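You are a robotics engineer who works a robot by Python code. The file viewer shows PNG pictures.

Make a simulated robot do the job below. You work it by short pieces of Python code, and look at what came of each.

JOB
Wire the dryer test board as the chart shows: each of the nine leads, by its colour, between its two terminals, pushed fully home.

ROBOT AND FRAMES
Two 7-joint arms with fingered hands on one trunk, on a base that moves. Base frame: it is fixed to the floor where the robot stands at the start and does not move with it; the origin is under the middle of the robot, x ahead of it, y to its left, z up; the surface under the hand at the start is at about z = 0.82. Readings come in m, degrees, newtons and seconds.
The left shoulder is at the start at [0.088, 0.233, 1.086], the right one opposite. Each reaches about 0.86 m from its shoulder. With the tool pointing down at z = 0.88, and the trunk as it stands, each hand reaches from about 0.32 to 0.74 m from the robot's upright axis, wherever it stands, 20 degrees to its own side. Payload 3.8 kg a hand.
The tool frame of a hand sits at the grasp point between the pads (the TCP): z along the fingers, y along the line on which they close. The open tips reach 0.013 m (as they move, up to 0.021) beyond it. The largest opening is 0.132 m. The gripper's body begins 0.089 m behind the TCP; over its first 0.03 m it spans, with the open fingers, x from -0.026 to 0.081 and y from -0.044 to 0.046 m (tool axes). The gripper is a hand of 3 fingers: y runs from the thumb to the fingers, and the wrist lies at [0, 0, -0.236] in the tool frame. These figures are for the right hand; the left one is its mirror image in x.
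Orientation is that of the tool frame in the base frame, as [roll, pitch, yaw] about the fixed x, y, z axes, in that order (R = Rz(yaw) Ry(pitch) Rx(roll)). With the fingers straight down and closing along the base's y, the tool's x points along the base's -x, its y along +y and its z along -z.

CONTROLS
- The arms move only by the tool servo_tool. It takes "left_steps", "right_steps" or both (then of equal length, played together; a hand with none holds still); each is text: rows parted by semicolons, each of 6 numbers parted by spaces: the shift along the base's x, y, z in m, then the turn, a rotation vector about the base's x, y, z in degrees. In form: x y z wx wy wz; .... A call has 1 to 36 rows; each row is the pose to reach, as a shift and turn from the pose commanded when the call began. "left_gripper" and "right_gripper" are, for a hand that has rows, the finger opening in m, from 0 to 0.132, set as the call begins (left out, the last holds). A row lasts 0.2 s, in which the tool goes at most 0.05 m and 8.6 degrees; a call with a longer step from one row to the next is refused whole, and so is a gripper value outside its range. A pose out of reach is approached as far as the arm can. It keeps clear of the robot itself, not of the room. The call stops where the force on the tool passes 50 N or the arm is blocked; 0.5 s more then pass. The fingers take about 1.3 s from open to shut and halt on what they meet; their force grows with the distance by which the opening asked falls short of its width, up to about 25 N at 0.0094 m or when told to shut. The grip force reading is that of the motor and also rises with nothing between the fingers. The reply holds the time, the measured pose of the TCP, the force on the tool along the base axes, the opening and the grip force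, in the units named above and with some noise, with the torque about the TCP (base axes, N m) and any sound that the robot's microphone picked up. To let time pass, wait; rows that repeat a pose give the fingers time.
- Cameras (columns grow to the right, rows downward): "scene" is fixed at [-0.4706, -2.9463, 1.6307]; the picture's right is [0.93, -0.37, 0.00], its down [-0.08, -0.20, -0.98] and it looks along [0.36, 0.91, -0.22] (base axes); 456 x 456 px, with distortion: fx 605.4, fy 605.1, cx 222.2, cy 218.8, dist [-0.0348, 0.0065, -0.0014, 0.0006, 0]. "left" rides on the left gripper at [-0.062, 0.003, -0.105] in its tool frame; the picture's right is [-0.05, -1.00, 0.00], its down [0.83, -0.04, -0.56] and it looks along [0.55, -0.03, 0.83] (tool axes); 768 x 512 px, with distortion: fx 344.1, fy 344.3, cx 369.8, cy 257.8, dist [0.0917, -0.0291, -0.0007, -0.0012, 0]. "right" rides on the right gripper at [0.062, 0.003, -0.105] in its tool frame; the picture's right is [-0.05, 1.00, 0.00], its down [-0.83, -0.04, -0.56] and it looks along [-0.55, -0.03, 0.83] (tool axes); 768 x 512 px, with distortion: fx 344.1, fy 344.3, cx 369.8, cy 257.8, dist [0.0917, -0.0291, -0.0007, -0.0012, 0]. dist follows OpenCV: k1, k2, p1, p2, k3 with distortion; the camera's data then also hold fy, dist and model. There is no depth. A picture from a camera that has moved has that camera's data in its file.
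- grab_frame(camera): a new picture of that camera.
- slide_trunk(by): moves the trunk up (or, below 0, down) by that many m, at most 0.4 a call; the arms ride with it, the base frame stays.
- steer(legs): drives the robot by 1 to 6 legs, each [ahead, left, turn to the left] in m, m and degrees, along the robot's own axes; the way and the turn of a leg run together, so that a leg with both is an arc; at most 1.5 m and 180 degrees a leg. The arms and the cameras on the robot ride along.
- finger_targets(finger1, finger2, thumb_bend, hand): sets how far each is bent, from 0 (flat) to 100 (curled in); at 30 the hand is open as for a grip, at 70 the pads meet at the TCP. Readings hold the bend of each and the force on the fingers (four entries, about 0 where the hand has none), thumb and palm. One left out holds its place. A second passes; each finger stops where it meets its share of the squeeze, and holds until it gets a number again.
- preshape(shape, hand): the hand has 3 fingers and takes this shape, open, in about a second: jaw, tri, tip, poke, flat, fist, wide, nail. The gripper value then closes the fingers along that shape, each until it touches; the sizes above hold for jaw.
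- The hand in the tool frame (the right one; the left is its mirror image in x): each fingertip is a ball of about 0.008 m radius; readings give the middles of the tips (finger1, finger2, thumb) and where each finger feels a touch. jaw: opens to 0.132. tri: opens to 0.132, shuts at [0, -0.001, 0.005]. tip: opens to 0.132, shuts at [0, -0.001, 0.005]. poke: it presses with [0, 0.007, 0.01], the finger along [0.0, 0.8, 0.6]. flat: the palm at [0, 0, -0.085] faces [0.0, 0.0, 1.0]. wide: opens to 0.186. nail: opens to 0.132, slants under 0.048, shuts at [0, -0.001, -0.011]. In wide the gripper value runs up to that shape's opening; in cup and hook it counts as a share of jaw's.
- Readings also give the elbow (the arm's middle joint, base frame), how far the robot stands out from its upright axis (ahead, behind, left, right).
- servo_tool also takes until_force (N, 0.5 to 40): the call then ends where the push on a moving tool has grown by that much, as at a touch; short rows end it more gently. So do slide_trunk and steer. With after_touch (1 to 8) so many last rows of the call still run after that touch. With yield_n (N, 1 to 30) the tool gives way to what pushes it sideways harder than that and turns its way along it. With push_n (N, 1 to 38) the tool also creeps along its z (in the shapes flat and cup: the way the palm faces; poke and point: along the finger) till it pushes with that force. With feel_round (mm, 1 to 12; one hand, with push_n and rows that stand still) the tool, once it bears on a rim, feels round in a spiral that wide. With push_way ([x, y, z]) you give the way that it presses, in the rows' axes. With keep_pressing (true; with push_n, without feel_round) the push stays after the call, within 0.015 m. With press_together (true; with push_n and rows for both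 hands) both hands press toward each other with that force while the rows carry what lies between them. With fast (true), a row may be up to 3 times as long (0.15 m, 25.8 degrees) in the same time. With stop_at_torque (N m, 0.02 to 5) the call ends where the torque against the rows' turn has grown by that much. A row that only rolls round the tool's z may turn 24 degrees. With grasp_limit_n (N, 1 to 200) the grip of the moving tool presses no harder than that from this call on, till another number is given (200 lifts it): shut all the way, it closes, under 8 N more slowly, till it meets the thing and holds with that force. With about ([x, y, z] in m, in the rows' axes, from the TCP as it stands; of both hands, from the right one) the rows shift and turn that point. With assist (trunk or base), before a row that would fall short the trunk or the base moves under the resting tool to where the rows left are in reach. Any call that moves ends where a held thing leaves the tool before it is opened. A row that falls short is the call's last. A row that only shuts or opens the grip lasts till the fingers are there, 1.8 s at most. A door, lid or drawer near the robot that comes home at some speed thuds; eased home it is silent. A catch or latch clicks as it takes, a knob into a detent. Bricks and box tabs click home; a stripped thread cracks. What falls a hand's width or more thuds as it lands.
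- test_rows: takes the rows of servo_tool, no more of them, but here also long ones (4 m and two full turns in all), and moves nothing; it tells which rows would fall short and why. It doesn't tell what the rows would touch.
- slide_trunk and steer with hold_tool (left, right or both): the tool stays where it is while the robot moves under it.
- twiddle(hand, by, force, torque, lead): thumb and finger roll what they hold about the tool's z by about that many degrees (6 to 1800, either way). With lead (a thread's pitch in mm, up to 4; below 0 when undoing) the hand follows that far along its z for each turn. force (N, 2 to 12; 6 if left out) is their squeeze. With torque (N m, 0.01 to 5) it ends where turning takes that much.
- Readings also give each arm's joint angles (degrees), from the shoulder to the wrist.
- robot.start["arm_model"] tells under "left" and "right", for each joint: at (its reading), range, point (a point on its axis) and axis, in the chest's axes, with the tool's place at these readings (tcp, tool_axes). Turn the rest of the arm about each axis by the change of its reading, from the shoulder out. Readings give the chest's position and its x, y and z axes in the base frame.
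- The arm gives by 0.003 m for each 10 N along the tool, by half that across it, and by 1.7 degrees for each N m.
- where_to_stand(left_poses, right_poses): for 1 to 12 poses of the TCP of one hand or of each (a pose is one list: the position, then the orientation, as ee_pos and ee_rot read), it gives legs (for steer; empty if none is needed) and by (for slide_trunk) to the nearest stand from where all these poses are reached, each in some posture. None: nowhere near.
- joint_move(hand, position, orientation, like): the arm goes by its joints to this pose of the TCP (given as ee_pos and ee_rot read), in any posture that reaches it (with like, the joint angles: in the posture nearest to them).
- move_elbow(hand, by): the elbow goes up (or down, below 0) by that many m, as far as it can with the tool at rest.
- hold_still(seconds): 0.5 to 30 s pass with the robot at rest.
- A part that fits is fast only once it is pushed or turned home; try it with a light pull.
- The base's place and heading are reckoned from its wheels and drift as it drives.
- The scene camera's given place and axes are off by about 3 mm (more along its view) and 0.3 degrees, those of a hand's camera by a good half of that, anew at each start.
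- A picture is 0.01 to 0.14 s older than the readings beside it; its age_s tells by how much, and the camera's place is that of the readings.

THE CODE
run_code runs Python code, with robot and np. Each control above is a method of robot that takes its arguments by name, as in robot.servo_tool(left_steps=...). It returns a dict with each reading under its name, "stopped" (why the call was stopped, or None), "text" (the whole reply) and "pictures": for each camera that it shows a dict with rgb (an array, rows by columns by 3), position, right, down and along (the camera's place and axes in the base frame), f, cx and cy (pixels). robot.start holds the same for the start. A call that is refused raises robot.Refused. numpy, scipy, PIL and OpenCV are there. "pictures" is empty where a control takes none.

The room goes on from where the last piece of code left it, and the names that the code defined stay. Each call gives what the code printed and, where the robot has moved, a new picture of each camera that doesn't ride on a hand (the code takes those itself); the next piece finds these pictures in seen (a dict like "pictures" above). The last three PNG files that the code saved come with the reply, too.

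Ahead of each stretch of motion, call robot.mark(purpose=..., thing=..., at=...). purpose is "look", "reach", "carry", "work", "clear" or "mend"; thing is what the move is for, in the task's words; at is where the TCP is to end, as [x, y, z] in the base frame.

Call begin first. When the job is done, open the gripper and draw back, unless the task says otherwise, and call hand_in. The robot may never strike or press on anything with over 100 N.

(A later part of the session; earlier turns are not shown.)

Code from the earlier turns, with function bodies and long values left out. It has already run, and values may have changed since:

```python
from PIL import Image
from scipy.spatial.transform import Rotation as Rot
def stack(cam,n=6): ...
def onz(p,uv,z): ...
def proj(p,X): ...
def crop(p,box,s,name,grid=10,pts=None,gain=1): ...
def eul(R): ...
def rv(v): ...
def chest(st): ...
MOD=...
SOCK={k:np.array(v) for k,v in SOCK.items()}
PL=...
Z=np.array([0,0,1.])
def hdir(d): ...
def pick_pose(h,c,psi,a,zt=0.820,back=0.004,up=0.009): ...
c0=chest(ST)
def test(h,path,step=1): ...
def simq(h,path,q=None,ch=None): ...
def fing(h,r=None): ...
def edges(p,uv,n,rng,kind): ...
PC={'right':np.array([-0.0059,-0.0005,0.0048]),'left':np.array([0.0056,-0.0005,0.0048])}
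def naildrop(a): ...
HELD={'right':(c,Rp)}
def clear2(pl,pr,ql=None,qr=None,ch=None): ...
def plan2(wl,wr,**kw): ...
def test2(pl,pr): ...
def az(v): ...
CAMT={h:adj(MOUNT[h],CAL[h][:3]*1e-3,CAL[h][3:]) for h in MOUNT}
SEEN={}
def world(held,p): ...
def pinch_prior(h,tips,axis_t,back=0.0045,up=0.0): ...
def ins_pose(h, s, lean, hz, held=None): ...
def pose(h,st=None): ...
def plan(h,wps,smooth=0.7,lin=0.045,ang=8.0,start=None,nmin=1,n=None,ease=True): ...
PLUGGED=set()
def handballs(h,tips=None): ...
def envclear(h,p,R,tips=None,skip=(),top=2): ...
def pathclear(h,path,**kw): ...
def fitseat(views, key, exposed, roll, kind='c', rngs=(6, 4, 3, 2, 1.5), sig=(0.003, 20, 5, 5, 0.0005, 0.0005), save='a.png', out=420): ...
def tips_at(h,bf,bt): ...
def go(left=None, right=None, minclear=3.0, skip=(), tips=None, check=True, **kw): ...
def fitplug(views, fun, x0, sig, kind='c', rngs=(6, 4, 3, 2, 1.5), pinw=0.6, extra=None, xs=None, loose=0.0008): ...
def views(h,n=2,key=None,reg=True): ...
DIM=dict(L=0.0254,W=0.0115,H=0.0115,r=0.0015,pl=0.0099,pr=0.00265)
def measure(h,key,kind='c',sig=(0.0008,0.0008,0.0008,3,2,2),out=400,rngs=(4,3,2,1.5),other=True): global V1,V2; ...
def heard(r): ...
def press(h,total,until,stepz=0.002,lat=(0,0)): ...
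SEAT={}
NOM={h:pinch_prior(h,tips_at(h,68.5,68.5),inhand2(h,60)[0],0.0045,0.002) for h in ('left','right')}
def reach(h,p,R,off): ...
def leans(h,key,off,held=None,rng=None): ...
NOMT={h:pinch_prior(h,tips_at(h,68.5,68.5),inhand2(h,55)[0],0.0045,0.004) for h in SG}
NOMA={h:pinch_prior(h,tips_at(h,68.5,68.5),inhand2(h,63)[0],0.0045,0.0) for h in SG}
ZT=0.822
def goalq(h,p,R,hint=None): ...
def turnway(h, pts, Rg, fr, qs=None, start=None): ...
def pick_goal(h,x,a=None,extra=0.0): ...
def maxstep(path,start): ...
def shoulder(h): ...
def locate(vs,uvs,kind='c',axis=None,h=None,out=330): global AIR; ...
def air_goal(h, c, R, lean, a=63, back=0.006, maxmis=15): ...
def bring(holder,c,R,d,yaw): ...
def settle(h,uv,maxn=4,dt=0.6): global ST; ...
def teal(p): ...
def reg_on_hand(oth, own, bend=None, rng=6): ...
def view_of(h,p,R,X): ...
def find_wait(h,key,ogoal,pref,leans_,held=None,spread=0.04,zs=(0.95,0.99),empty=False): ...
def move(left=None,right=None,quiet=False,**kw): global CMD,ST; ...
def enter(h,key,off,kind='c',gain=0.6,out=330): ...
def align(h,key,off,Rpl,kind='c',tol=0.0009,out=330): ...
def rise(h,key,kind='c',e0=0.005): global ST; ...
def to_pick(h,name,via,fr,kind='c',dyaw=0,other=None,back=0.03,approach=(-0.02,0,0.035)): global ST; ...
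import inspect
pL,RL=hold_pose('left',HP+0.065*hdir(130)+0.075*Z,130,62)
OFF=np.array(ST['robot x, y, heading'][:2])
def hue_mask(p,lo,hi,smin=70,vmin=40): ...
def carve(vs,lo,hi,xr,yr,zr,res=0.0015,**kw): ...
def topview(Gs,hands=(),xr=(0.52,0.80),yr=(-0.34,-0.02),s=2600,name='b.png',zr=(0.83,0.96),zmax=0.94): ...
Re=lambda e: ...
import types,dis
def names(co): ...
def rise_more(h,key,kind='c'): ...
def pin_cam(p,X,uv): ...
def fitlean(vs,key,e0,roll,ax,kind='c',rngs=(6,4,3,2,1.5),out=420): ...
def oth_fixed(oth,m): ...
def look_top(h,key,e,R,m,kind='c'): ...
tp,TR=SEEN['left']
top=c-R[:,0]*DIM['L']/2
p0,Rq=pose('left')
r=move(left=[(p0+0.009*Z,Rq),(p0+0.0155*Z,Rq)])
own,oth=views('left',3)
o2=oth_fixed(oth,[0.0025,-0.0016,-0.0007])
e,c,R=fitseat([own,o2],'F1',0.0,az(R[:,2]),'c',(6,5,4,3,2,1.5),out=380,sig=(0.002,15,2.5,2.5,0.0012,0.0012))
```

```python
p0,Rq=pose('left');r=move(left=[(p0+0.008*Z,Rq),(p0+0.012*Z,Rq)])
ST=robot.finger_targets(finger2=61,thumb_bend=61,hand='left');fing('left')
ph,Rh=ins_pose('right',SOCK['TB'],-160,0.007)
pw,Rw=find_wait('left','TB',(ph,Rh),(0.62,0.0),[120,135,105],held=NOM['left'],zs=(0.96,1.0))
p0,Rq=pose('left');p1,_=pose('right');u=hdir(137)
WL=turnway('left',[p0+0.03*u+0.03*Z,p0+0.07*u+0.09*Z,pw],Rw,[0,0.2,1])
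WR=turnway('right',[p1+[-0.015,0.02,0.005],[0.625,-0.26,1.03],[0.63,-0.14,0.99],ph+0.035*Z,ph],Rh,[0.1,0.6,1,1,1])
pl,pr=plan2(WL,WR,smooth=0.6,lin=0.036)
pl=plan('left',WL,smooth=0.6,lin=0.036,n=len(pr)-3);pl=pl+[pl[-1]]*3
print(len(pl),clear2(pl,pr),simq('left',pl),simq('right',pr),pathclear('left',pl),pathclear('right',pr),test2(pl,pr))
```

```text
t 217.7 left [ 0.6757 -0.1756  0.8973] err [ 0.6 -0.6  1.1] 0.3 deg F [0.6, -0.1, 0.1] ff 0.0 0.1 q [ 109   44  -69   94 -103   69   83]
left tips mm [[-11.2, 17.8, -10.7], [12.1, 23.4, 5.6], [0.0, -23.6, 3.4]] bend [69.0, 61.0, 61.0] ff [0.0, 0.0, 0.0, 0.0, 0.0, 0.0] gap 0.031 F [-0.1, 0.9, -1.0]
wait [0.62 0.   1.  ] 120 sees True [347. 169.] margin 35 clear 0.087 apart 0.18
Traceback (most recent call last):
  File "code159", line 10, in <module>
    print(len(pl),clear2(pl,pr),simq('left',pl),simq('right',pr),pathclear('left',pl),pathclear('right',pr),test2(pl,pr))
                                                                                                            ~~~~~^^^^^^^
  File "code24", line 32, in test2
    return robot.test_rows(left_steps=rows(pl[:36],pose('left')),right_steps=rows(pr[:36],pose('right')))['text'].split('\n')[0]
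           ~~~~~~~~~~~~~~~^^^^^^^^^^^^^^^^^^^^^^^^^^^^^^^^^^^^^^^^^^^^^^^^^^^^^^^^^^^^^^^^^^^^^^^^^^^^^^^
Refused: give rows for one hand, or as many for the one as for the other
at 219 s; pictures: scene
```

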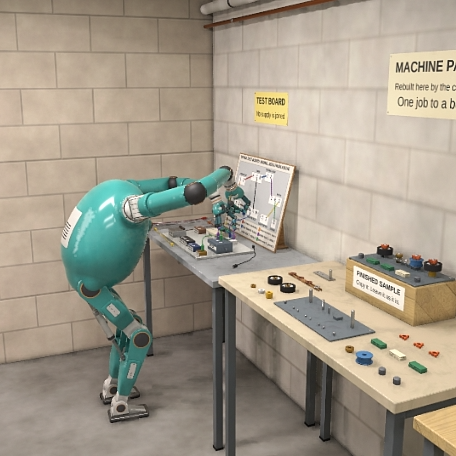

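```python
def pad(pl,pr,hl='end',hr='start'):
    n=max(len(pl),len(pr))
    f=lambda P,h,m:(P+[P[-1]]*(n-len(P))) if m=='end' else ([pose(h)]*(n-len(P))+P)
    return f(pl,'left',hl),f(pr,'right',hr)
pl=plan('left',WL,smooth=0.6,lin=0.04);pr=plan('right',WR,smooth=0.6,lin=0.03);print(len(pl),len(pr))
pl,pr=pad(pl,pr)
print(len(pl),clear2(pl,pr),simq('left',pl),simq('right',pr),pathclear('left',pl),pathclear('right',pr),test2(pl,pr))
```

```text
9 13
13 [0.152 0.135 0.117 0.109 0.113 0.119 0.113 0.097 0.083 0.082 0.086 0.087 0.087] {'q': array([112.,  80., -60., 109., -72.,  73.,  63.]), 'err': np.float64(0.0), 'margin': 34, 'endm': 35, 'dq': 6, 'elbow': array([0.38, 0.34, 1.16])} {'q': array([118.,  48., -80., 112.,  63., -74., -37.]), 'err': np.float64(0.0), 'margin': 26, 'endm': 32, 'dq': 8, 'elbow': array([ 0.48, -0.46,  1.13])} (20.0, 'plugF1', 'f2nail', 0) (21.1, 'knob', 'f2nail', 12) every row is in reach
at 219 s; pictures: scene
```

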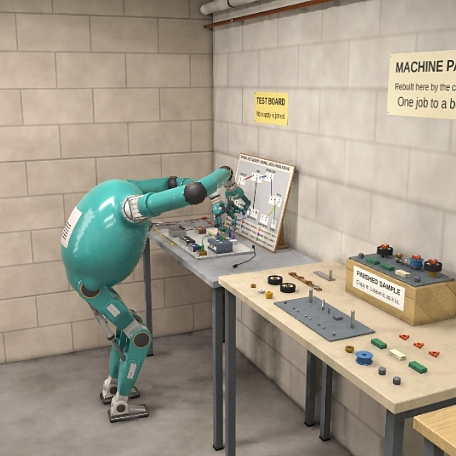

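```python
robot.mark(purpose='carry',thing='blue plug to timer B',at=[float(v) for v in ph])
r=go(pl,pr)
off,Rpl=measure('right','TB','c',sig=(0.0012,0.0012,0.0012,5,4,4),rngs=(6,4,3,2,1.5))
def wide(pts=None,name='b.png'):Image.fromarray(np.hstack([crop(p,(0,0,768,512),0.9,None,grid=100,pts=None if pts is None else proj(p,pts)) for p in (V1,V2)])).save(name)
wide(SOCK['TB'])
```

```text
STOPPED stopped in row 4 (left hand): the held thing left the tool; the commanded pose is now the measured one
t 219.7 left [ 0.6499 -0.1545  0.9365] err [  32.9 -163.5  -91.8] 6.5 deg F [-0.3, 0.2, 0.2] ff 0.0 0.0 q [ 111   49  -65  101 -100   73   86]
t 219.7 right [ 0.644  -0.332   1.0351] err [   1.6 -211.4  124.2] 8.3 deg F [-0.1, 0.0, -0.1] ff 10.8 10.8 q [125  87 -76 115  94 -69 -80]
right held: d [ 0.3 -0.1  0.4] [ 1.5 -2.6  1.4] rms 0.69 balls [[-9.7, -11.0, 5.1], [-9.9, 12.0, 4.8]] axis [-0.054 -0.074 -0.996]
tip - socket mm [   0.26 -210.46  130.69] tilt 5.2 sees socket [True, True] shift [-1.  -0.  -1.1]
at 220 s; pictures: scene, a.png, b.png
```

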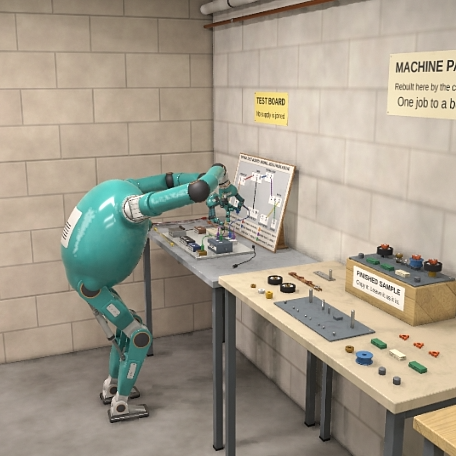

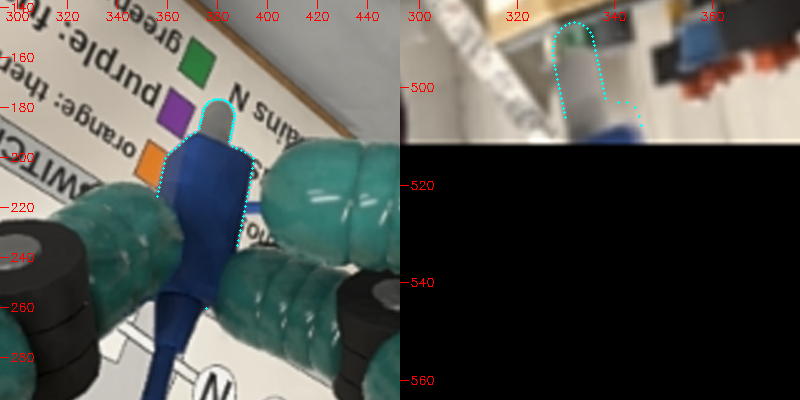

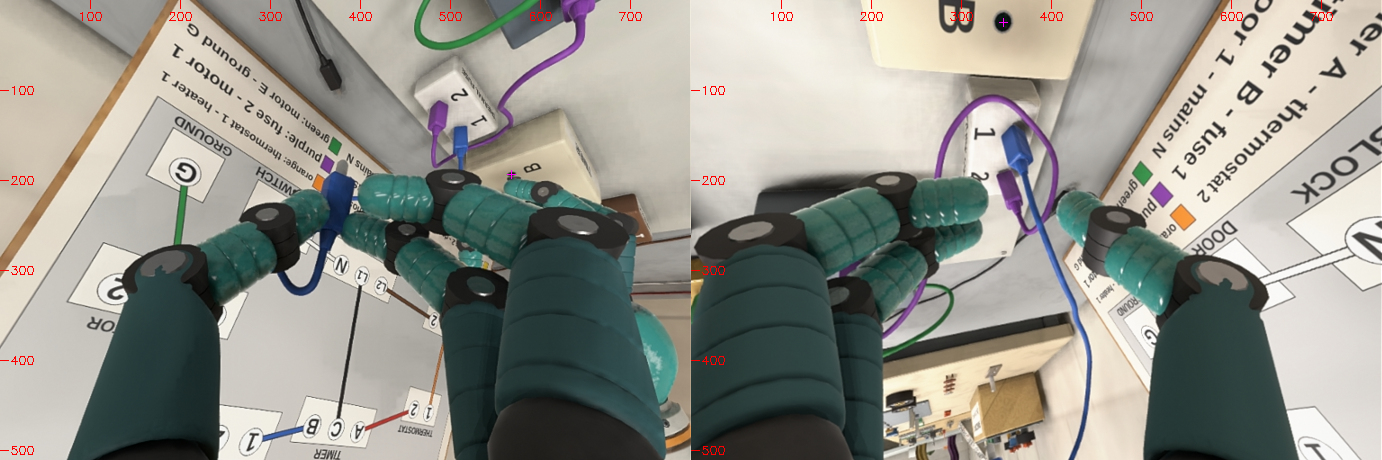

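```python
def rest(h,P):
    p,R=pose(h);d=[np.linalg.norm(a-p)+0.002*np.degrees(Rot.from_matrix(b@R.T).magnitude()) for a,b in P];i=int(np.argmin(d));return P[i+1:] or [P[-1]]
ph,Rh=ins_pose('right',SOCK['TB'],-160,0.007)
WL2=WL[1:];WR2=WR[1:3]+[(ph+0.035*Z,Rh),(ph,Rh)]
pl,pr=pad(plan('left',WL2,smooth=0.6,lin=0.04),plan('right',WR2,smooth=0.6,lin=0.03))
print(len(pl),clear2(pl,pr))
r=go(pl,pr)
off,Rpl=measure('right','TB','c',sig=(0.0012,0.0012,0.0012,5,4,4),rngs=(6,4,3,2,1.5));wide(SOCK['TB'])
```

```text
12 [0.128 0.112 0.108 0.111 0.116 0.11  0.095 0.082 0.083 0.088 0.09  0.09 ]
t 222.8 left [0.6163 0.0088 1.0267] err [-0.7 -0.2 -1.6] 0.4 deg F [0.7, -0.1, -0.4] ff 0.0 0.0 q [105  78 -51 109 -76  76  64]
t 222.8 right [ 0.6414 -0.1202  0.9105] err [-1.   0.6 -0.1] 0.2 deg F [-0.2, 0.4, 0.4] ff 10.8 10.7 q [121  49 -86 114  60 -69 -30]
right held: d [ 0.5 -0.4 -1.3] [-1.1 -0.1  1.1] rms 0.58 balls [[-10.4, -10.5, 6.2], [-10.2, 12.6, 6.3]] axis [ 0.003 -0.018 -1.   ]
tip - socket mm [0.7  0.29 8.24] tilt 1.0 sees socket [True, True] shift [ 0.3  0.1 -0. ]
at 223 s; pictures: scene, a.png, b.png
```

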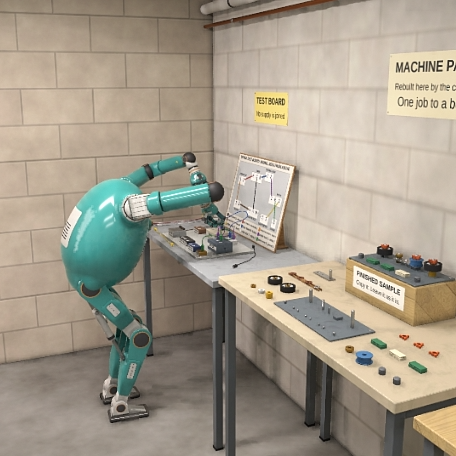

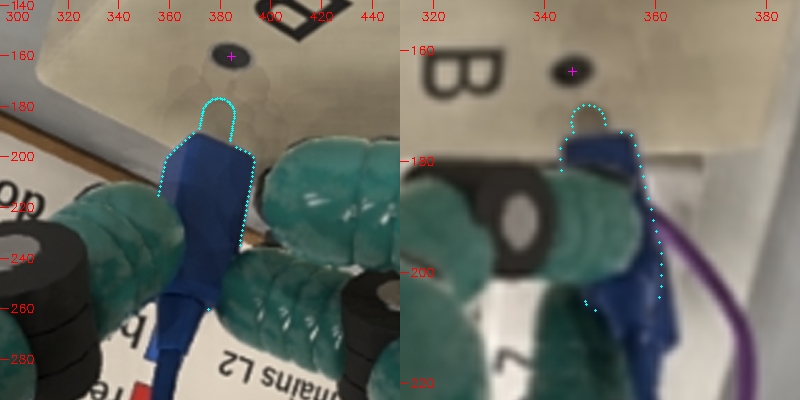

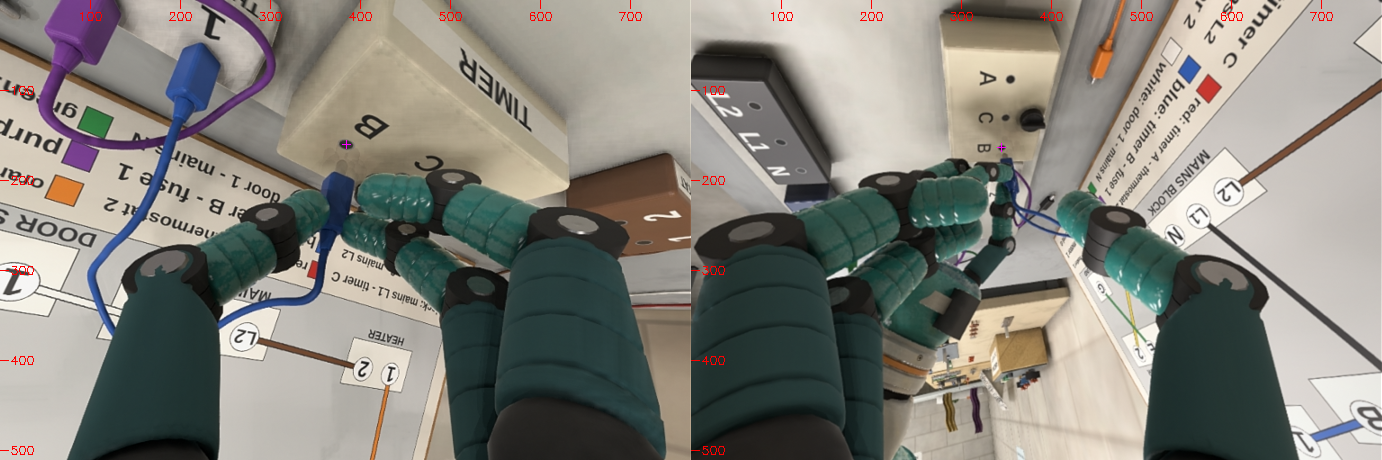

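```python
robot.mark(purpose='work',thing='blue plug into timer B',at=[float(v) for v in ph-0.017*Z])
off,Rpl=align('right','TB',off,Rpl,tol=0.0011)
if np.linalg.norm(off[:2])<0.0016:
    F=enter('right','TB',off)
```

```text
right held: d [-0.6  0.5  1. ] [ 0.3  0.7 -0.7] rms 0.50 balls [[-9.7, -11.1, 5.1], [-9.8, 12.0, 5.1]] axis [ 0.013 -0.002 -1.   ]
tip - socket mm [0.06 0.01 0.93] tilt 0.7 sees socket [True, True] shift [-0.3 -0.4  0.2]
t 224.6 right [ 0.6408 -0.1212  0.9012] err [-0.9 -0.2  1.3] 0.4 deg F [0.0, 0.5, 2.9] ff 11.1 11.2 q [120  49 -87 114  58 -69 -29]
no sockets
at 225 s; pictures: scene, a.png, b.png
```

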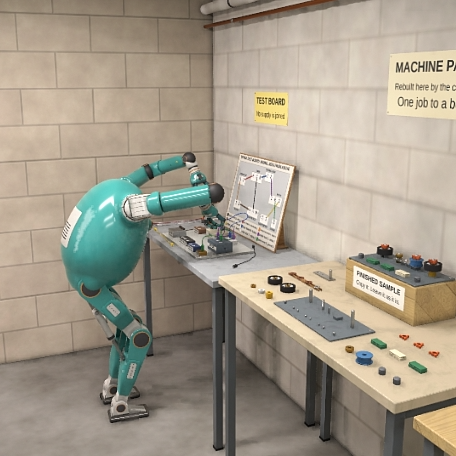

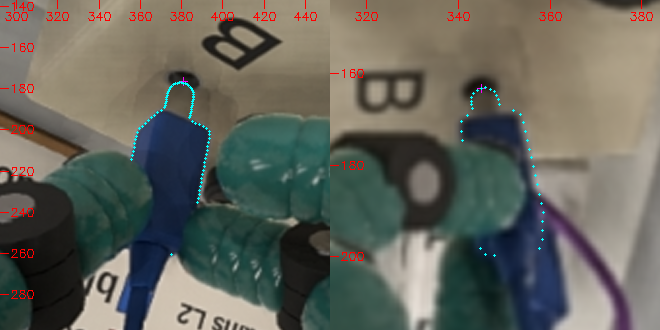

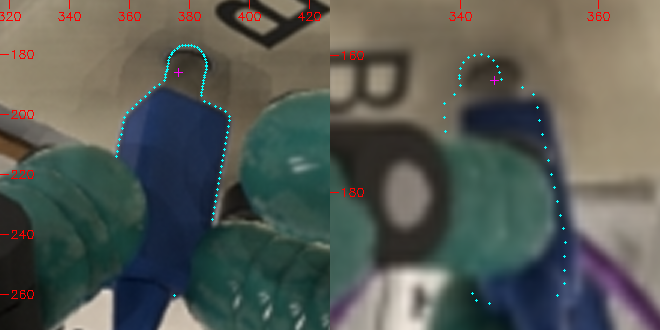

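```python
r=press('right',0.018,7.0)
own,oth=views('right',3);cw,Rw_=world(HELD['right'],own);print(own.get('obs',{}).keys(),oth.get('obs',{}).keys())
e,c,R=fitseat([own,oth],'TB',0.006,az(Rw_[:,2]),'c',(6,5,4,3,2,1.5),out=400,sig=(0.002,8,3,3,0.001,0.001))
```

```text
t 226.4 pressed 3.7 mm F [-0.1, 1.2, 1.2] ff [0.1, 11.7, 0.0, 0.1, 11.1, 0.1] []
no sockets
dict_keys([]) dict_keys(['L2', 'L1', 'N', 'TA', 'TC'])
TB pin showing 2.7 mm axis [-0.038 -0.015 -0.999] roll -173 xy [-0.9 -0. ] rms 0.45
at 226 s; pictures: scene, a.png
```

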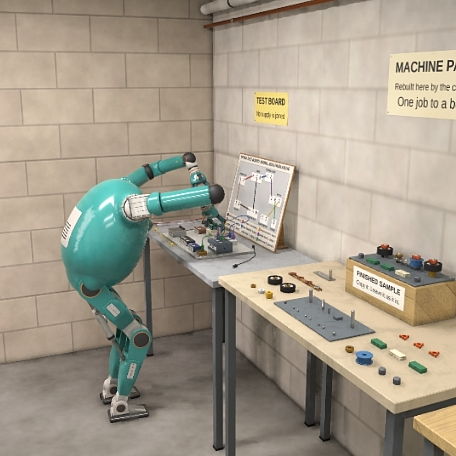

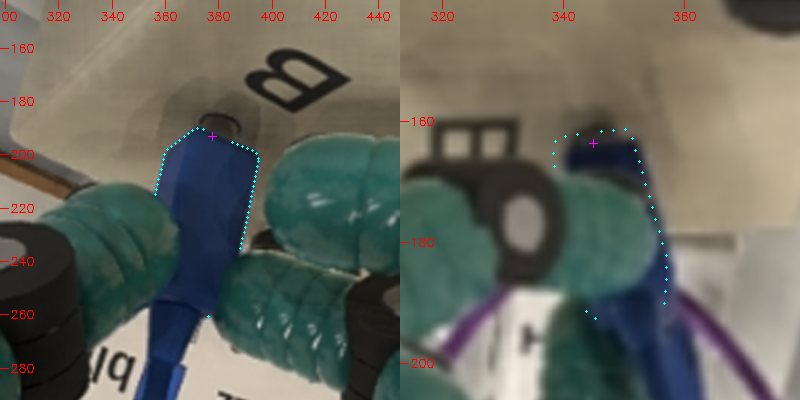

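```python
e,c,R,o=rise('right','TB','c',e0=0.0045)
if o[2]<0.007: e,c,R,o=rise_more('right','TB')
```

```text
rise by [ 4.3  0.6 17.5]
TB pin showing 4.4 mm axis [-0.005  0.044 -0.999] roll -170 xy [-0.2 -0. ] rms 0.42
tips over the shoulder by [ 0.7  0.7 12.8]
at 228 s; pictures: scene, a.png
```

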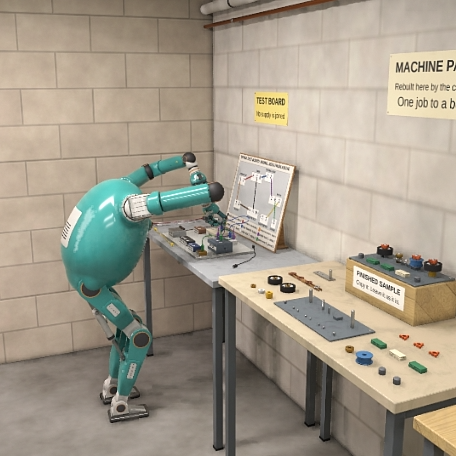

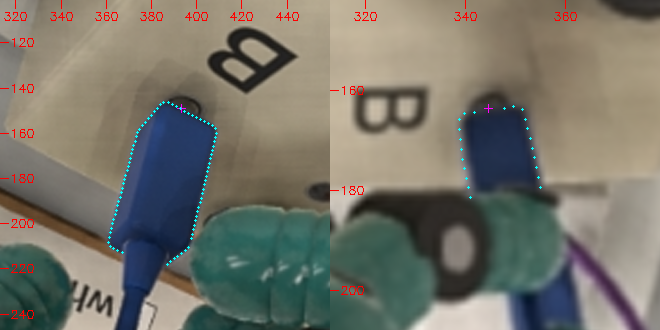

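```python
def home(h,key,kind='c',until=21):
    global ST
    e,c,R,o=SEAT[h];assert np.linalg.norm(o[:2])<0.0045 and 0.006<o[2]<0.016
    topo=(-R[:,0]*(DIM['L']+e))[:2]
    ST=robot.finger_targets(finger2=71.2,thumb_bend=71.2,hand=h)
    r=press(h,o[2]-0.006+e+0.020,until,0.003,-0.8*(o[:2]+0.6*topo));fing(h);print(r['stopped'])
    if heard(r):PLUGGED.add(key)
    own,oth=views(h);vs=[own];uv=proj(oth,SOCK[key]+0.015*Z)
    if 15<uv[0]<753 and 15<uv[1]<497:vs.append(oth)
    e,c,R=fitseat(vs,key,0.0,az(R[:,2]),kind,(5,4,3,2,1.5),out=360,sig=(0.002,8,2.5,2.5,0.0008,0.0008));SEAT[h]=(e,c,R,None)
    return r
r=home('right','TB')
```

```text
t 231.7 pressed 10.8 mm F [-0.3, -1.8, 3.3] ff [0.0, 1.2, 0.1, 0.0, 4.4, 0.0] ['heard: snap']
right tips mm [[11.6, 16.0, -10.0], [-12.0, 9.5, 6.6], [0.8, -6.2, 4.1]] bend [70.0, 69.0, 70.0] ff [0.0, 1.2, 0.1, 0.0, 4.4, 0.0] gap 0.0138 F [-0.3, -1.8, 3.3]
stopped in row 10 (right hand): the force on the tool changed by as much as was asked; the commanded pose now lies on the row's line, as far along as the tool got
no sockets
TB pin showing -1.0 mm axis [ 0.013 -0.007 -1.   ] roll -170 xy [-1.5  0.9] rms 0.45
at 232 s; pictures: scene, a.png
```

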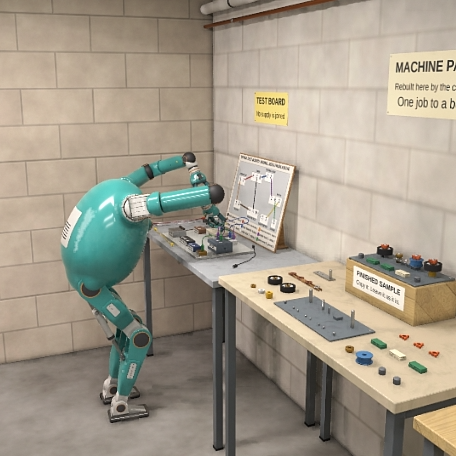

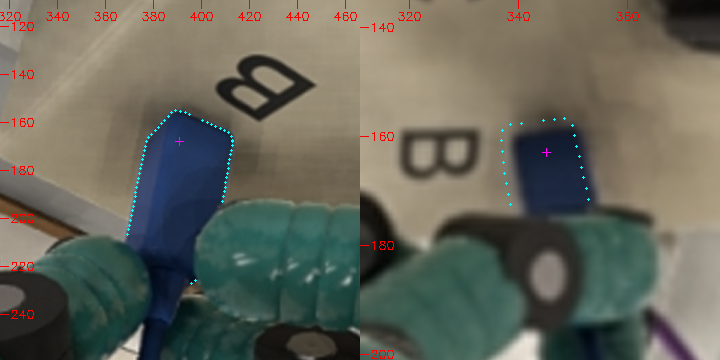

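```python
for h,k in (('right','TC'),('left','TC'),('right','L1'),('left','L1')): leans(h,k,OFF,NOMT[h] if h=='right' else NOMA[h],range(45,215,15))
sc=robot.grab_frame(camera='scene')['pictures']['scene'];print(sc.keys())
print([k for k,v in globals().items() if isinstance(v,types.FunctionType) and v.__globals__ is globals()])
```

```text
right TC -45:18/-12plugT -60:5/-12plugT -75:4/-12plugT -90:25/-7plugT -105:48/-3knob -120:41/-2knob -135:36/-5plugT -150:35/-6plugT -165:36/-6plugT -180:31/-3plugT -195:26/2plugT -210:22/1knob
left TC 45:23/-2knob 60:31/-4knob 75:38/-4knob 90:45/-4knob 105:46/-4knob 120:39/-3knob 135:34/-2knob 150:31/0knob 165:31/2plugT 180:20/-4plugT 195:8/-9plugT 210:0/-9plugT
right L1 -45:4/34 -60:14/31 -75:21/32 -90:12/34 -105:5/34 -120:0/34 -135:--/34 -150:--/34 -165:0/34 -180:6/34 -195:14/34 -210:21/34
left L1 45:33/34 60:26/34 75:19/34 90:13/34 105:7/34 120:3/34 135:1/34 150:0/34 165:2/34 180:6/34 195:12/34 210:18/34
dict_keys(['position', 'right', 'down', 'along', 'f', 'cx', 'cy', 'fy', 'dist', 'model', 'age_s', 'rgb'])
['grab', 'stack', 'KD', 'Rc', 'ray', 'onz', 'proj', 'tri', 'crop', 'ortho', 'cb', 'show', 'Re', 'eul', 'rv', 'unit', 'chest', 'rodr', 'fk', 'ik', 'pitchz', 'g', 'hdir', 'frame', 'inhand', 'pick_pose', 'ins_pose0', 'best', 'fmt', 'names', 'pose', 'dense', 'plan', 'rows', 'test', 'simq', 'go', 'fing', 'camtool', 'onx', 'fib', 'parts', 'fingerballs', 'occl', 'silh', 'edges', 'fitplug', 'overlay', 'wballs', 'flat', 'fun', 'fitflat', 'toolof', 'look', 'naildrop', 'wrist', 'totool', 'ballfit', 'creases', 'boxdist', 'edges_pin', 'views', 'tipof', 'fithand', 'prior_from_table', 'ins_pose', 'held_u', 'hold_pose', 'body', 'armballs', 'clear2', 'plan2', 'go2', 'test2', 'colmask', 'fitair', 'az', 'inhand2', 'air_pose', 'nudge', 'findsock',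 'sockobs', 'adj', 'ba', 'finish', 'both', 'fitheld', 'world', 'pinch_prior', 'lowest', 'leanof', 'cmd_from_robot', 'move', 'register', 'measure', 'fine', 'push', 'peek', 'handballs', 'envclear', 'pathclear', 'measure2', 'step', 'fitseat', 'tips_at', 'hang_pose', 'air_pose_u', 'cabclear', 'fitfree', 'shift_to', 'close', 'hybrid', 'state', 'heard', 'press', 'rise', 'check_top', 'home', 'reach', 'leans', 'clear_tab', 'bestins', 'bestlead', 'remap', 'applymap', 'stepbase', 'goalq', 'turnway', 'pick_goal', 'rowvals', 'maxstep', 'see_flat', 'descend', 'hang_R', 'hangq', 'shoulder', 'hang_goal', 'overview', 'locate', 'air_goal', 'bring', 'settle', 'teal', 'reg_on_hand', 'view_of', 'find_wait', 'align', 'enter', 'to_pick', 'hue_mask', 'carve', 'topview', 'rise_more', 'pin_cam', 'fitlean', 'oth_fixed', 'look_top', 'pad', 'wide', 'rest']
at 232 s; pictures: none, as the robot has not moved
```

```python
for off_ in ([0.03,0.03],[0.03,-0.05]):
    print(off_)
    for h,k in (('right','TC'),('left','TC'),('right','L1'),('left','L1')): leans(h,k,np.array(off_),NOMT[h] if h=='right' else NOMA[h],range(45,215,15))
```

```text
[0.03, 0.03]
right TC -45:--/-12plugT -60:16/-12plugT -75:8/-12plugT -90:2/-7plugT -105:21/-3knob -120:44/-2knob -135:40/-5plugT -150:35/-6plugT -165:32/-6plugT -180:33/-3plugT -195:31/2plugT -210:26/1knob
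left TC 45:--/-2knob 60:--/-4knob 75:30/-4knob 90:42/-4knob 105:49/-4knob 120:52/-3knob 135:51/-2knob 150:47/0knob 165:40/2plugT 180:26/-4plugT 195:18/-9plugT 210:10/-9plugT
right L1 -45:21/34 -60:10/31 -75:4/32 -90:14/34 -105:15/34 -120:6/34 -135:0/34 -150:--/34 -165:--/34 -180:--/34 -195:--/34 -210:3/34
left L1 45:37/34 60:44/34 75:50/34 90:44/34 105:39/34 120:35/34 135:34/34 150:24/34 165:12/34 180:0/34 195:2/34 210:10/34
[0.03, -0.05]
right TC -45:--/-12plugT -60:19/-12plugT -75:2/-12plugT -90:8/-7plugT -105:29/-3knob -120:50/-2knob -135:43/-5plugT -150:39/-6plugT -165:38/-6plugT -180:36/-3plugT -195:30/2plugT -210:25/1knob
left TC 45:--/-2knob 60:23/-4knob 75:34/-4knob 90:42/-4knob 105:48/-4knob 120:52/-3knob 135:51/-2knob 150:47/0knob 165:41/2plugT 180:26/-4plugT 195:16/-9plugT 210:6/-9plugT
right L1 -45:14/34 -60:3/31 -75:12/32 -90:22/34 -105:13/34 -120:6/34 -135:0/34 -150:--/34 -165:--/34 -180:1/34 -195:7/34 -210:14/34
left L1 45:37/34 60:44/34 75:40/34 90:33/34 105:27/34 120:23/34 135:21/34 150:22/34 165:11/34 180:0/34 195:7/34 210:16/34
at 232 s; pictures: none, as the robot has not moved
```

```python
sc=stack('scene',4)
uvp=proj(sc,np.array([[PL['blkB'][0],PL['blkB'][1],0.828]]));print(uvp)
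crop(sc,(215,235,275,285),12,'a.png',grid=10,pts=uvp)
P,pg=to_pick('right','blkB',[[0.585,-0.17,1.02],[0.62,-0.40,1.04],[0.75,-0.55,0.94]],[0.1,0.5,0.9],kind='l')
print(pg,maxstep(P['right']) if 0 else '')
```

```text
[[285.7897 264.7894]]
35 {'q': array([ 98.,  42., -65.,  36.,  28., -97., 165.]), 'err': np.float64(0.0), 'margin': 3, 'endm': 7, 'dq': 13, 'elbow': array([ 0.48, -0.46,  1.03])} (16.6, 'table', 'thnail', 33) 0.097 every row is in reach
[ 0.7789 -0.6101  0.8397]
at 232 s; pictures: scene, a.png
```

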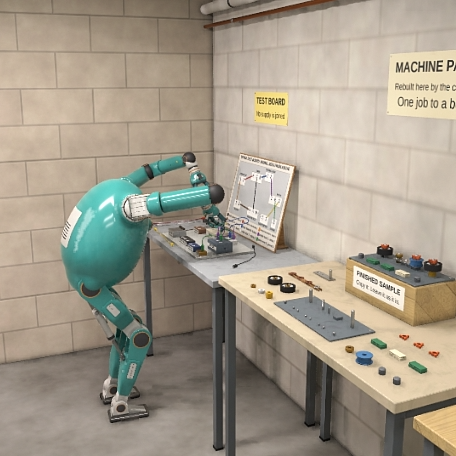

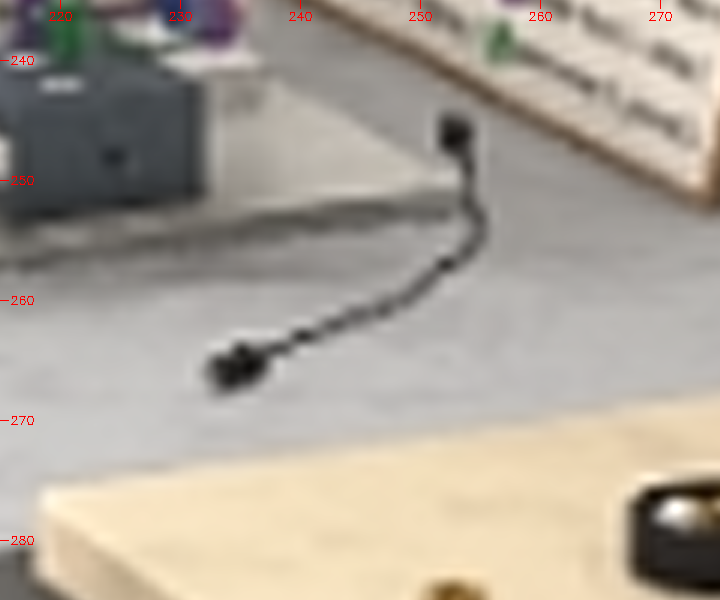

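```python
for uv,z in (((235,265.6),0.828),((241,262.8),0.824),((249,260),0.824),((255,254.5),0.824),((253,246),0.828)):print(uv,onz(sc,np.array(uv),z))
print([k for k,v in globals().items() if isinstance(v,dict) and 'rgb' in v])
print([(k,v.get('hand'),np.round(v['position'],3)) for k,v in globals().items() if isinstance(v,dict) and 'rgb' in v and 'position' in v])
```

```text
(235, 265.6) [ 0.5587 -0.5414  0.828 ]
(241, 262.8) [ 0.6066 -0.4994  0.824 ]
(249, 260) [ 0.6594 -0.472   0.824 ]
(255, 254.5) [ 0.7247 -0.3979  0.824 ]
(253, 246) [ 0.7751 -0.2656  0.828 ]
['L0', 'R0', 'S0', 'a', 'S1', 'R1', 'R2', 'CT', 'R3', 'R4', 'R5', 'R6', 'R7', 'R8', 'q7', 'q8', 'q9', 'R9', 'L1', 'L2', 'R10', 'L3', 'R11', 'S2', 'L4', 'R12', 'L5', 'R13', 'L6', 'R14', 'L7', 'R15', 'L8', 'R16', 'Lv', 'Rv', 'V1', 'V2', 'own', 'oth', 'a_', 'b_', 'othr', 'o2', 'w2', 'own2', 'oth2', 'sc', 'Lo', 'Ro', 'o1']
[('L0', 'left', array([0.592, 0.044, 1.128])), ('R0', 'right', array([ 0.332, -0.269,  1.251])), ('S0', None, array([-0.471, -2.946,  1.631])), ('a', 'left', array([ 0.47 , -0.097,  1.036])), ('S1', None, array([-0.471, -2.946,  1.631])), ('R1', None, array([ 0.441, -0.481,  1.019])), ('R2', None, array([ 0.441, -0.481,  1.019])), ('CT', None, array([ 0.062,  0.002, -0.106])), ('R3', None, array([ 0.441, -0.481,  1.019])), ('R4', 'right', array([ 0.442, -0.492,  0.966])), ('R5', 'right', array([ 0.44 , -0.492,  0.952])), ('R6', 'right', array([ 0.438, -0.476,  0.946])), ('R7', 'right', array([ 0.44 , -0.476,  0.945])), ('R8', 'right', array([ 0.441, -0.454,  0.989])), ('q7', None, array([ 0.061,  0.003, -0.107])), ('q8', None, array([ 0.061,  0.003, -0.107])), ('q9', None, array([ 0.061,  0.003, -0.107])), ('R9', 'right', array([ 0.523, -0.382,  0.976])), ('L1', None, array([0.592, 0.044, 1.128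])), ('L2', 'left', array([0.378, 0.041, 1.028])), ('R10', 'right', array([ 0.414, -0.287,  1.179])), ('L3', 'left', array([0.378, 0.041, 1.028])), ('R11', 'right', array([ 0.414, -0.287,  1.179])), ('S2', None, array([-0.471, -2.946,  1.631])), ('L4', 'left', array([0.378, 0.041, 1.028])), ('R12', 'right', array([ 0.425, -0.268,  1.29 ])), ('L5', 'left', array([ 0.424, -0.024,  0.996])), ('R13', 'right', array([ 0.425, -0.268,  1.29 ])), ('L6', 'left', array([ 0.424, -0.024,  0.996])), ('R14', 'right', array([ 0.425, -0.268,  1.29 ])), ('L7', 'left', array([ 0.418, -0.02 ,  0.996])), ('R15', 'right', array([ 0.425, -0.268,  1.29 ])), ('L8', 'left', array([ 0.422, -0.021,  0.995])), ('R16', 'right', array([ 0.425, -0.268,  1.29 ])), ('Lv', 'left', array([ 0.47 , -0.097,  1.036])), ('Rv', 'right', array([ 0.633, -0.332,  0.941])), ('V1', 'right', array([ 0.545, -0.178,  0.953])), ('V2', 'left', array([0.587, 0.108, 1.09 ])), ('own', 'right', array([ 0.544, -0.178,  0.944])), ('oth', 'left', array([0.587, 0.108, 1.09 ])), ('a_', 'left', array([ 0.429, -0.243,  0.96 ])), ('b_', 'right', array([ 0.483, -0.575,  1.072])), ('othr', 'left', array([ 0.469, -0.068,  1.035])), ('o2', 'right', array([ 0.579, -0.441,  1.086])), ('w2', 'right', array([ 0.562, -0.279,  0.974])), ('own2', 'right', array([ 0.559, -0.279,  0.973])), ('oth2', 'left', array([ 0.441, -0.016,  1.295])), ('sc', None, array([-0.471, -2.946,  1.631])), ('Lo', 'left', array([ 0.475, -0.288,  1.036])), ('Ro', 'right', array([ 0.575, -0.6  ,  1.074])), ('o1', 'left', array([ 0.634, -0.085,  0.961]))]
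at 232 s; pictures: none, as the robot has not moved
```

```python
def camat(h,p,R):
    q=dict(CAMT[h]);q['position']=p+R@CAMT[h]['position']
    for k in ('right','down','along'):q[k]=R@np.array(CAMT[h][k])
    return q
cam=camat('left',pL,RL);A_=[onz(cam,np.array(uv),0.828) for uv in ((310,196),(326,191),(340,186))];print(A_,az(A_[0]-A_[2]))
for psi in (-110,-125,-140,-155):
  for a_ in (56,62,68):
    pg,Rg=pick_goal('right',[0.56,-0.541,psi],a_)
    try:
        q=goalq('right',pg,Rg);lo,hi=MOD['right']['rng'].T;print(psi,a_,np.round(q),round(np.minimum(q-lo,hi-q).min()))
    except Exception as ex:print(psi,a_,'none')
print(MOD['right']['rng'])
```

```text
[array([ 0.5297, -0.5613,  0.828 ]), array([ 0.5431, -0.5531,  0.828 ]), array([ 0.5545, -0.5453,  0.828 ])] -147.1858998899819
-110 56 [ 122.   59. -120.   92.   89. -106. -134.] 9
-110 62 [ 122.   54. -124.   89.   90. -107. -133.] 8
-110 68 [ 121.   49. -128.   86.   91. -109. -133.] 6
-125 56 [ 119.   56. -119.   79.   98. -109. -132.] 6
-125 62 [ 119.   51. -123.   74.   99. -111. -133.] 4
-125 68 [ 117.   47. -126.   70.   99. -114. -135.] 1
-140 56 [ 116.   54. -118.   65.  105. -113. -131.] 2
-140 62 [ 116.   48. -124.   58.  108. -115. -134.] 0
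-140 68 [ 116.   41. -136.   51.  115. -115. -140.] 0
-155 56 [ 115.   50. -124.   49.  118. -115. -131.] 0
-155 62 [ 116.   40. -146.   39.  133. -115. -141.] 0
-155 68 none
[[ -66.  170.]
 [ -23.  147.]
 [-147.  147.]
 [   2.  144.]
 [-164.  164.]
 [-115.  115.]
 [-172.  172.]]
at 232 s; pictures: none, as the robot has not moved
```

```python
lo,hi=MOD['right']['rng'].T
for psi in (-132,-138,-144):
  for a_ in (47,50,53,56):
    pg,Rg=pick_goal('right',[0.543,-0.553,psi],a_)
    out=[]
    for dz in (0,0.016,0.05):
        q=goalq('right',pg+dz*Z,Rg);out.append(round(np.minimum(q-lo,hi-q).min()))
    print(psi,a_,np.round(q),out,round(naildrop(a_)*1e3,1),envclear('right',pg,Rg,tips_at('right',64,67),top=3))
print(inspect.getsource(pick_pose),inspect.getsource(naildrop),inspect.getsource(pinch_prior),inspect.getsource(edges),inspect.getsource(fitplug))
```

```text
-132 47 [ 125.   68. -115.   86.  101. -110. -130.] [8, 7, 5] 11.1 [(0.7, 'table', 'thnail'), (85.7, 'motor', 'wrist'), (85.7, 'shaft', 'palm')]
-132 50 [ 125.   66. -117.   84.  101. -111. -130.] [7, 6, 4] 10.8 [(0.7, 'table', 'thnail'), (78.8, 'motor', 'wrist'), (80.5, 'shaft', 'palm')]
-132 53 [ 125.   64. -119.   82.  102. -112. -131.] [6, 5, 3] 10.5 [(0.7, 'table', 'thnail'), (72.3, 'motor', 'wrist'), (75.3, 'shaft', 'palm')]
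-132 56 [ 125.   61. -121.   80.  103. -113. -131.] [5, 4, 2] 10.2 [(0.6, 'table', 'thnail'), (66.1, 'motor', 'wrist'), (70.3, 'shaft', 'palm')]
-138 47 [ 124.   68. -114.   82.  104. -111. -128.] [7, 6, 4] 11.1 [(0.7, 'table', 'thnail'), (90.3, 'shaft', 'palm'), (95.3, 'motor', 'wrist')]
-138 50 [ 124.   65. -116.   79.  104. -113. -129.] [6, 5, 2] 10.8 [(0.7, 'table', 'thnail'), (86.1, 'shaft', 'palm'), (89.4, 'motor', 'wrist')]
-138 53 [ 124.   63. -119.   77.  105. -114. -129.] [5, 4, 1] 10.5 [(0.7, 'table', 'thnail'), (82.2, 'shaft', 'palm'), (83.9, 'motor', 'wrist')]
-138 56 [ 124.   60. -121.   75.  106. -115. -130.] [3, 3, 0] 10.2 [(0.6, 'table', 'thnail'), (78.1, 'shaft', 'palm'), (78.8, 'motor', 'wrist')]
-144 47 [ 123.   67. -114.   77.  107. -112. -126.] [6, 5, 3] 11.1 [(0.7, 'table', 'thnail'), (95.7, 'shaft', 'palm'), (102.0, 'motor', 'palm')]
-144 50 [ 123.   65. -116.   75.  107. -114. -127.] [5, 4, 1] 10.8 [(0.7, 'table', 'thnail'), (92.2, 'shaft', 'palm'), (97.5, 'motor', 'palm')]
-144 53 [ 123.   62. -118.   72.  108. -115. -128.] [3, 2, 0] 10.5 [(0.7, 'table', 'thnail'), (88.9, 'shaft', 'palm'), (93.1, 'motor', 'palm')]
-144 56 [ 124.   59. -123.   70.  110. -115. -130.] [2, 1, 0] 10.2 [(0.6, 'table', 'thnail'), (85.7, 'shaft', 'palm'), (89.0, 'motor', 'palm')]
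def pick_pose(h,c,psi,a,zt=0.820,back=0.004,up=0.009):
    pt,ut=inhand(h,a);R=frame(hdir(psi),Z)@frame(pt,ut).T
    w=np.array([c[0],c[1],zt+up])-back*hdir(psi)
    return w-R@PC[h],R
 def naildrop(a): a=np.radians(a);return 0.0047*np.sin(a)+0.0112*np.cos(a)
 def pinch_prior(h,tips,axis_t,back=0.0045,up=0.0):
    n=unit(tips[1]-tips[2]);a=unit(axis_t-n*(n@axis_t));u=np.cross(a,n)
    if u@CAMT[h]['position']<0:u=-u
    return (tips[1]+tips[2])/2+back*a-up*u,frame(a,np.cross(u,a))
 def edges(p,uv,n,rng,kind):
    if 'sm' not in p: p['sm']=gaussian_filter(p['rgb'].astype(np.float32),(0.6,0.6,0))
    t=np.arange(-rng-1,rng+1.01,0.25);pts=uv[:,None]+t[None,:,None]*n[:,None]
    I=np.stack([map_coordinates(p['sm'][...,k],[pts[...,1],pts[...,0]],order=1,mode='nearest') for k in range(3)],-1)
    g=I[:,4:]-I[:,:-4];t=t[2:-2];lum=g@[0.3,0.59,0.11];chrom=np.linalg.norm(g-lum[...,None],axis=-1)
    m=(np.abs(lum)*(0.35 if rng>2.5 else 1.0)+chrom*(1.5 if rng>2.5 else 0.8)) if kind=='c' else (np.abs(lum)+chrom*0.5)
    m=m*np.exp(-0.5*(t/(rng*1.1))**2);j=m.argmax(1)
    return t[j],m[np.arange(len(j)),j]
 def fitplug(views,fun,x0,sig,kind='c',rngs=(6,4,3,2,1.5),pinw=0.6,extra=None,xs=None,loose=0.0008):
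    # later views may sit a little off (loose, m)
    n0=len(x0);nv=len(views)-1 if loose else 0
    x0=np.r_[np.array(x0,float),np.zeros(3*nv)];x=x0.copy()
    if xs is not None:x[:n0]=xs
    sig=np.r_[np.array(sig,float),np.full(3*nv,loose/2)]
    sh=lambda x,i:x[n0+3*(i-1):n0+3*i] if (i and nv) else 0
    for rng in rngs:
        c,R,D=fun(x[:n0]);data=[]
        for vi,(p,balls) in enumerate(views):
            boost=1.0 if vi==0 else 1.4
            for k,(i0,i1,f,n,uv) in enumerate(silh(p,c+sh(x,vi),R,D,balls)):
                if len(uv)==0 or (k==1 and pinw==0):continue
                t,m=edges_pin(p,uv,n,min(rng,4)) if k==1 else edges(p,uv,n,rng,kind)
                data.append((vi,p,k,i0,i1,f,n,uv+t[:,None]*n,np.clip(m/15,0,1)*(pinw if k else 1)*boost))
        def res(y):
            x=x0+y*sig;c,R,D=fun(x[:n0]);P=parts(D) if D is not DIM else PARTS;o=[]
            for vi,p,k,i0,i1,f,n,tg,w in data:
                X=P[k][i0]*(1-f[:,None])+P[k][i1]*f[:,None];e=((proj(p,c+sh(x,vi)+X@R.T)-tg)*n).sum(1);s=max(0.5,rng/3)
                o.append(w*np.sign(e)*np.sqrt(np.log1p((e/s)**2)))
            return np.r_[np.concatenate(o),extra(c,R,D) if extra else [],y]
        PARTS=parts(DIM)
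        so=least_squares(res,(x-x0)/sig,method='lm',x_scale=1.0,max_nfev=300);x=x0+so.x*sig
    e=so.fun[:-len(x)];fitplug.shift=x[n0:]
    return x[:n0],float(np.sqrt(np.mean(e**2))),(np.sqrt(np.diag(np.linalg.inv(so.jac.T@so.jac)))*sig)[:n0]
at 232 s; pictures: none, as the robot has not moved
```

```python
def rolled(h,pg,Rg,psi,ro):
    Q=rv(hdir(psi)*ro);pc=pg+Rg@PC[h];R2_=Q@Rg;return pc-R2_@PC[h],R2_
for ro in (0,4,7,10):
  for psi,a_ in ((-142,53),(-142,50),(-147,53)):
    pg,Rg=rolled('right',*pick_goal('right',[0.543,-0.553,psi],a_),psi,ro)
    out=[]
    for dz in (0,0.016,0.05):
        q=goalq('right',pg+dz*Z,Rg);out.append(round(np.minimum(q-lo,hi-q).min()))
    C,r_,nm=handballs('right',tips_at('right',64,67));zz=(pg+C@Rg.T)[:,2]-r_-ZT
    print(ro,psi,a_,np.round(q),out,{n:round(z*1e3,1) for n,z in zip(nm,zz) if 'nail' in n})
```

```text
0 -142 53 [ 123.   62. -118.   74.  107. -114. -128.] [4, 3, 1] {'f1nail': np.float64(27.3), 'f2nail': np.float64(4.1), 'thnail': np.float64(0.7)}
0 -142 50 [ 123.   65. -116.   76.  106. -113. -127.] [5, 4, 2] {'f1nail': np.float64(27.2), 'f2nail': np.float64(4.0), 'thnail': np.float64(0.7)}
0 -147 53 [ 123.   62. -120.   70.  110. -115. -128.] [2, 2, 0] {'f1nail': np.float64(27.3), 'f2nail': np.float64(4.1), 'thnail': np.float64(0.7)}
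4 -142 53 [ 124.   63. -118.   77.  106. -114. -124.] [4, 3, 1] {'f1nail': np.float64(27.1), 'f2nail': np.float64(2.7), 'thnail': np.float64(1.8)}
4 -142 50 [ 124.   65. -117.   79.  105. -113. -123.] [6, 5, 2] {'f1nail': np.float64(27.1), 'f2nail': np.float64(2.6), 'thnail': np.float64(1.8)}
4 -147 53 [ 123.   62. -118.   72.  108. -115. -123.] [3, 2, 0] {'f1nail': np.float64(27.1), 'f2nail': np.float64(2.7), 'thnail': np.float64(1.8)}
7 -142 53 [ 124.   63. -119.   78.  105. -113. -121.] [5, 4, 2] {'f1nail': np.float64(27.0), 'f2nail': np.float64(1.7), 'thnail': np.float64(2.6)}
7 -142 50 [ 124.   65. -117.   81.  104. -112. -120.] [6, 5, 3] {'f1nail': np.float64(26.9), 'f2nail': np.float64(1.5), 'thnail': np.float64(2.7)}
7 -147 53 [ 123.   62. -118.   74.  107. -115. -120.] [4, 3, 0] {'f1nail': np.float64(27.0), 'f2nail': np.float64(1.7), 'thnail': np.float64(2.6)}
10 -142 53 [ 125.   63. -119.   80.  104. -113. -118.] [5, 4, 2] {'f1nail': np.float64(26.7), 'f2nail': np.float64(0.7), 'thnail': np.float64(3.5)}
10 -142 50 [ 125.   65. -117.   83.  103. -112. -117.] [7, 5, 3] {'f1nail': np.float64(26.7), 'f2nail': np.float64(0.5), 'thnail': np.float64(3.5)}
10 -147 53 [ 124.   62. -119.   76.  106. -114. -117.] [4, 3, 1] {'f1nail': np.float64(26.7), 'f2nail': np.float64(0.7), 'thnail': np.float64(3.5)}
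at 232 s; pictures: none, as the robot has not moved
```

```python
print(c0,chest(ST))
for off_ in ([0.088,-0.137],[0.03,0.03],[0.06,0.03],[0.09,0.03],[0.03,-0.05],[0.09,-0.05],[0.09,-0.2]):
    o=[]
    for psi,a_ in ((-147,56),(-140,53),(-140,50)):
        pg,Rg=pick_goal('right',[0.543,-0.553,psi],a_);b=reach('right',pg+0.016*Z,Rg,np.array(off_));o.append(None if b is None else (round(b[0]),np.round(b[1][3:]).astype(int).tolist()))
    print(off_,o)
pg,Rg=pick_goal('right',[0.543,-0.553,-145],56)
print(robot.where_to_stand(right_poses=[list(pg)+list(eul(Rg))])['text'][:600])
```

```text
(array([0.0417, 0.0003, 1.0748]), array([[ 0.8929,  0.    ,  0.4503],
       [ 0.    ,  1.    ,  0.    ],
       [-0.4503,  0.    ,  0.8929]])) (array([ 0.1273, -0.1352,  1.0807]), array([[ 0.8988, -0.0014,  0.4384],
       [ 0.0014,  1.    ,  0.0003],
       [-0.4384,  0.0004,  0.8988]]))
[0.088, -0.137] [(0, [67, 110, -115, -127]), (3, [75, 105, -112, -127]), (4, [78, 104, -111, -127])]
[0.03, 0.03] [None, (0, [14, -37, -114, 172]), (2, [26, 88, -107, -170])]
[0.06, 0.03] [(2, [20, 89, -113, -168]), (7, [45, 90, -108, -159]), (8, [48, 91, -107, -158])]
[0.09, 0.03] [(4, [46, 93, -111, -155]), (7, [59, 90, -108, -152]), (8, [61, 90, -107, -152])]
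[0.03, -0.05] [(0, [14, 114, -115, -166]), (3, [43, 95, -112, -154]), (4, [47, 96, -111, -152])]
[0.09, -0.05] [(1, [60, 101, -114, -140]), (4, [70, 97, -111, -139]), (5, [72, 96, -110, -138])]
[0.09, -0.2] [(0, [69, 116, -115, -120]), (2, [77, 111, -113, -120]), (4, [80, 110, -111, -119])]
legs: [[0.075, 0.0, 0.0]]
by: 0.0
at 232 s; pictures: scene
```

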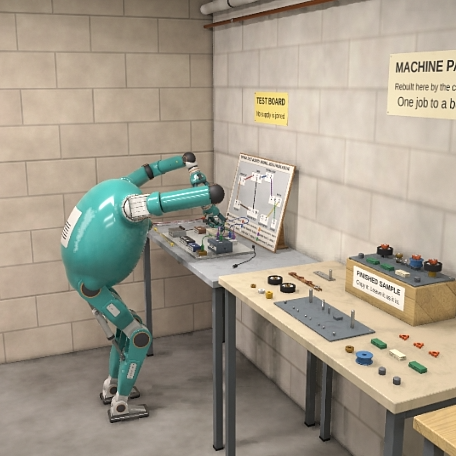

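```python
PL['blkB']=(0.543,-0.553,-147.0)
pg,Rg=rolled('right',*pick_goal('right',[0.543,-0.553,-138],52),-138,4);phv=pg+0.016*Z
_,Rg2=pick_goal('right',[0.543,-0.553,-122],50)
p0,Rq=pose('right')
W=turnway('right',[p0+0.03*hdir(-160)+0.03*Z,[0.575,-0.19,1.02],[0.55,-0.40,1.0],phv+[0.005,0.02,0.05]],Rg2,[0,0.1,0.7,1])+[(phv+0.012*Z,Rg),(phv,Rg)]
pr=plan('right',W,smooth=0.6,ang=8.3)
print(len(pr),simq('right',pr),pathclear('right',pr[1:],tips=tips_at('right',64,67)),clear2([pose('left')]*len(pr),pr).min(),test('right',pr).split('\n')[0])
```

```text
19 {'q': array([ 120.,   62., -117.,   79.,  102., -110., -124.]), 'err': np.float64(0.0), 'margin': 4, 'endm': 5, 'dq': 9, 'elbow': array([ 0.45, -0.54,  1.15])} (17.8, 'table', 'thnail', 17) 0.099 every row is in reach
at 232 s; pictures: scene
```

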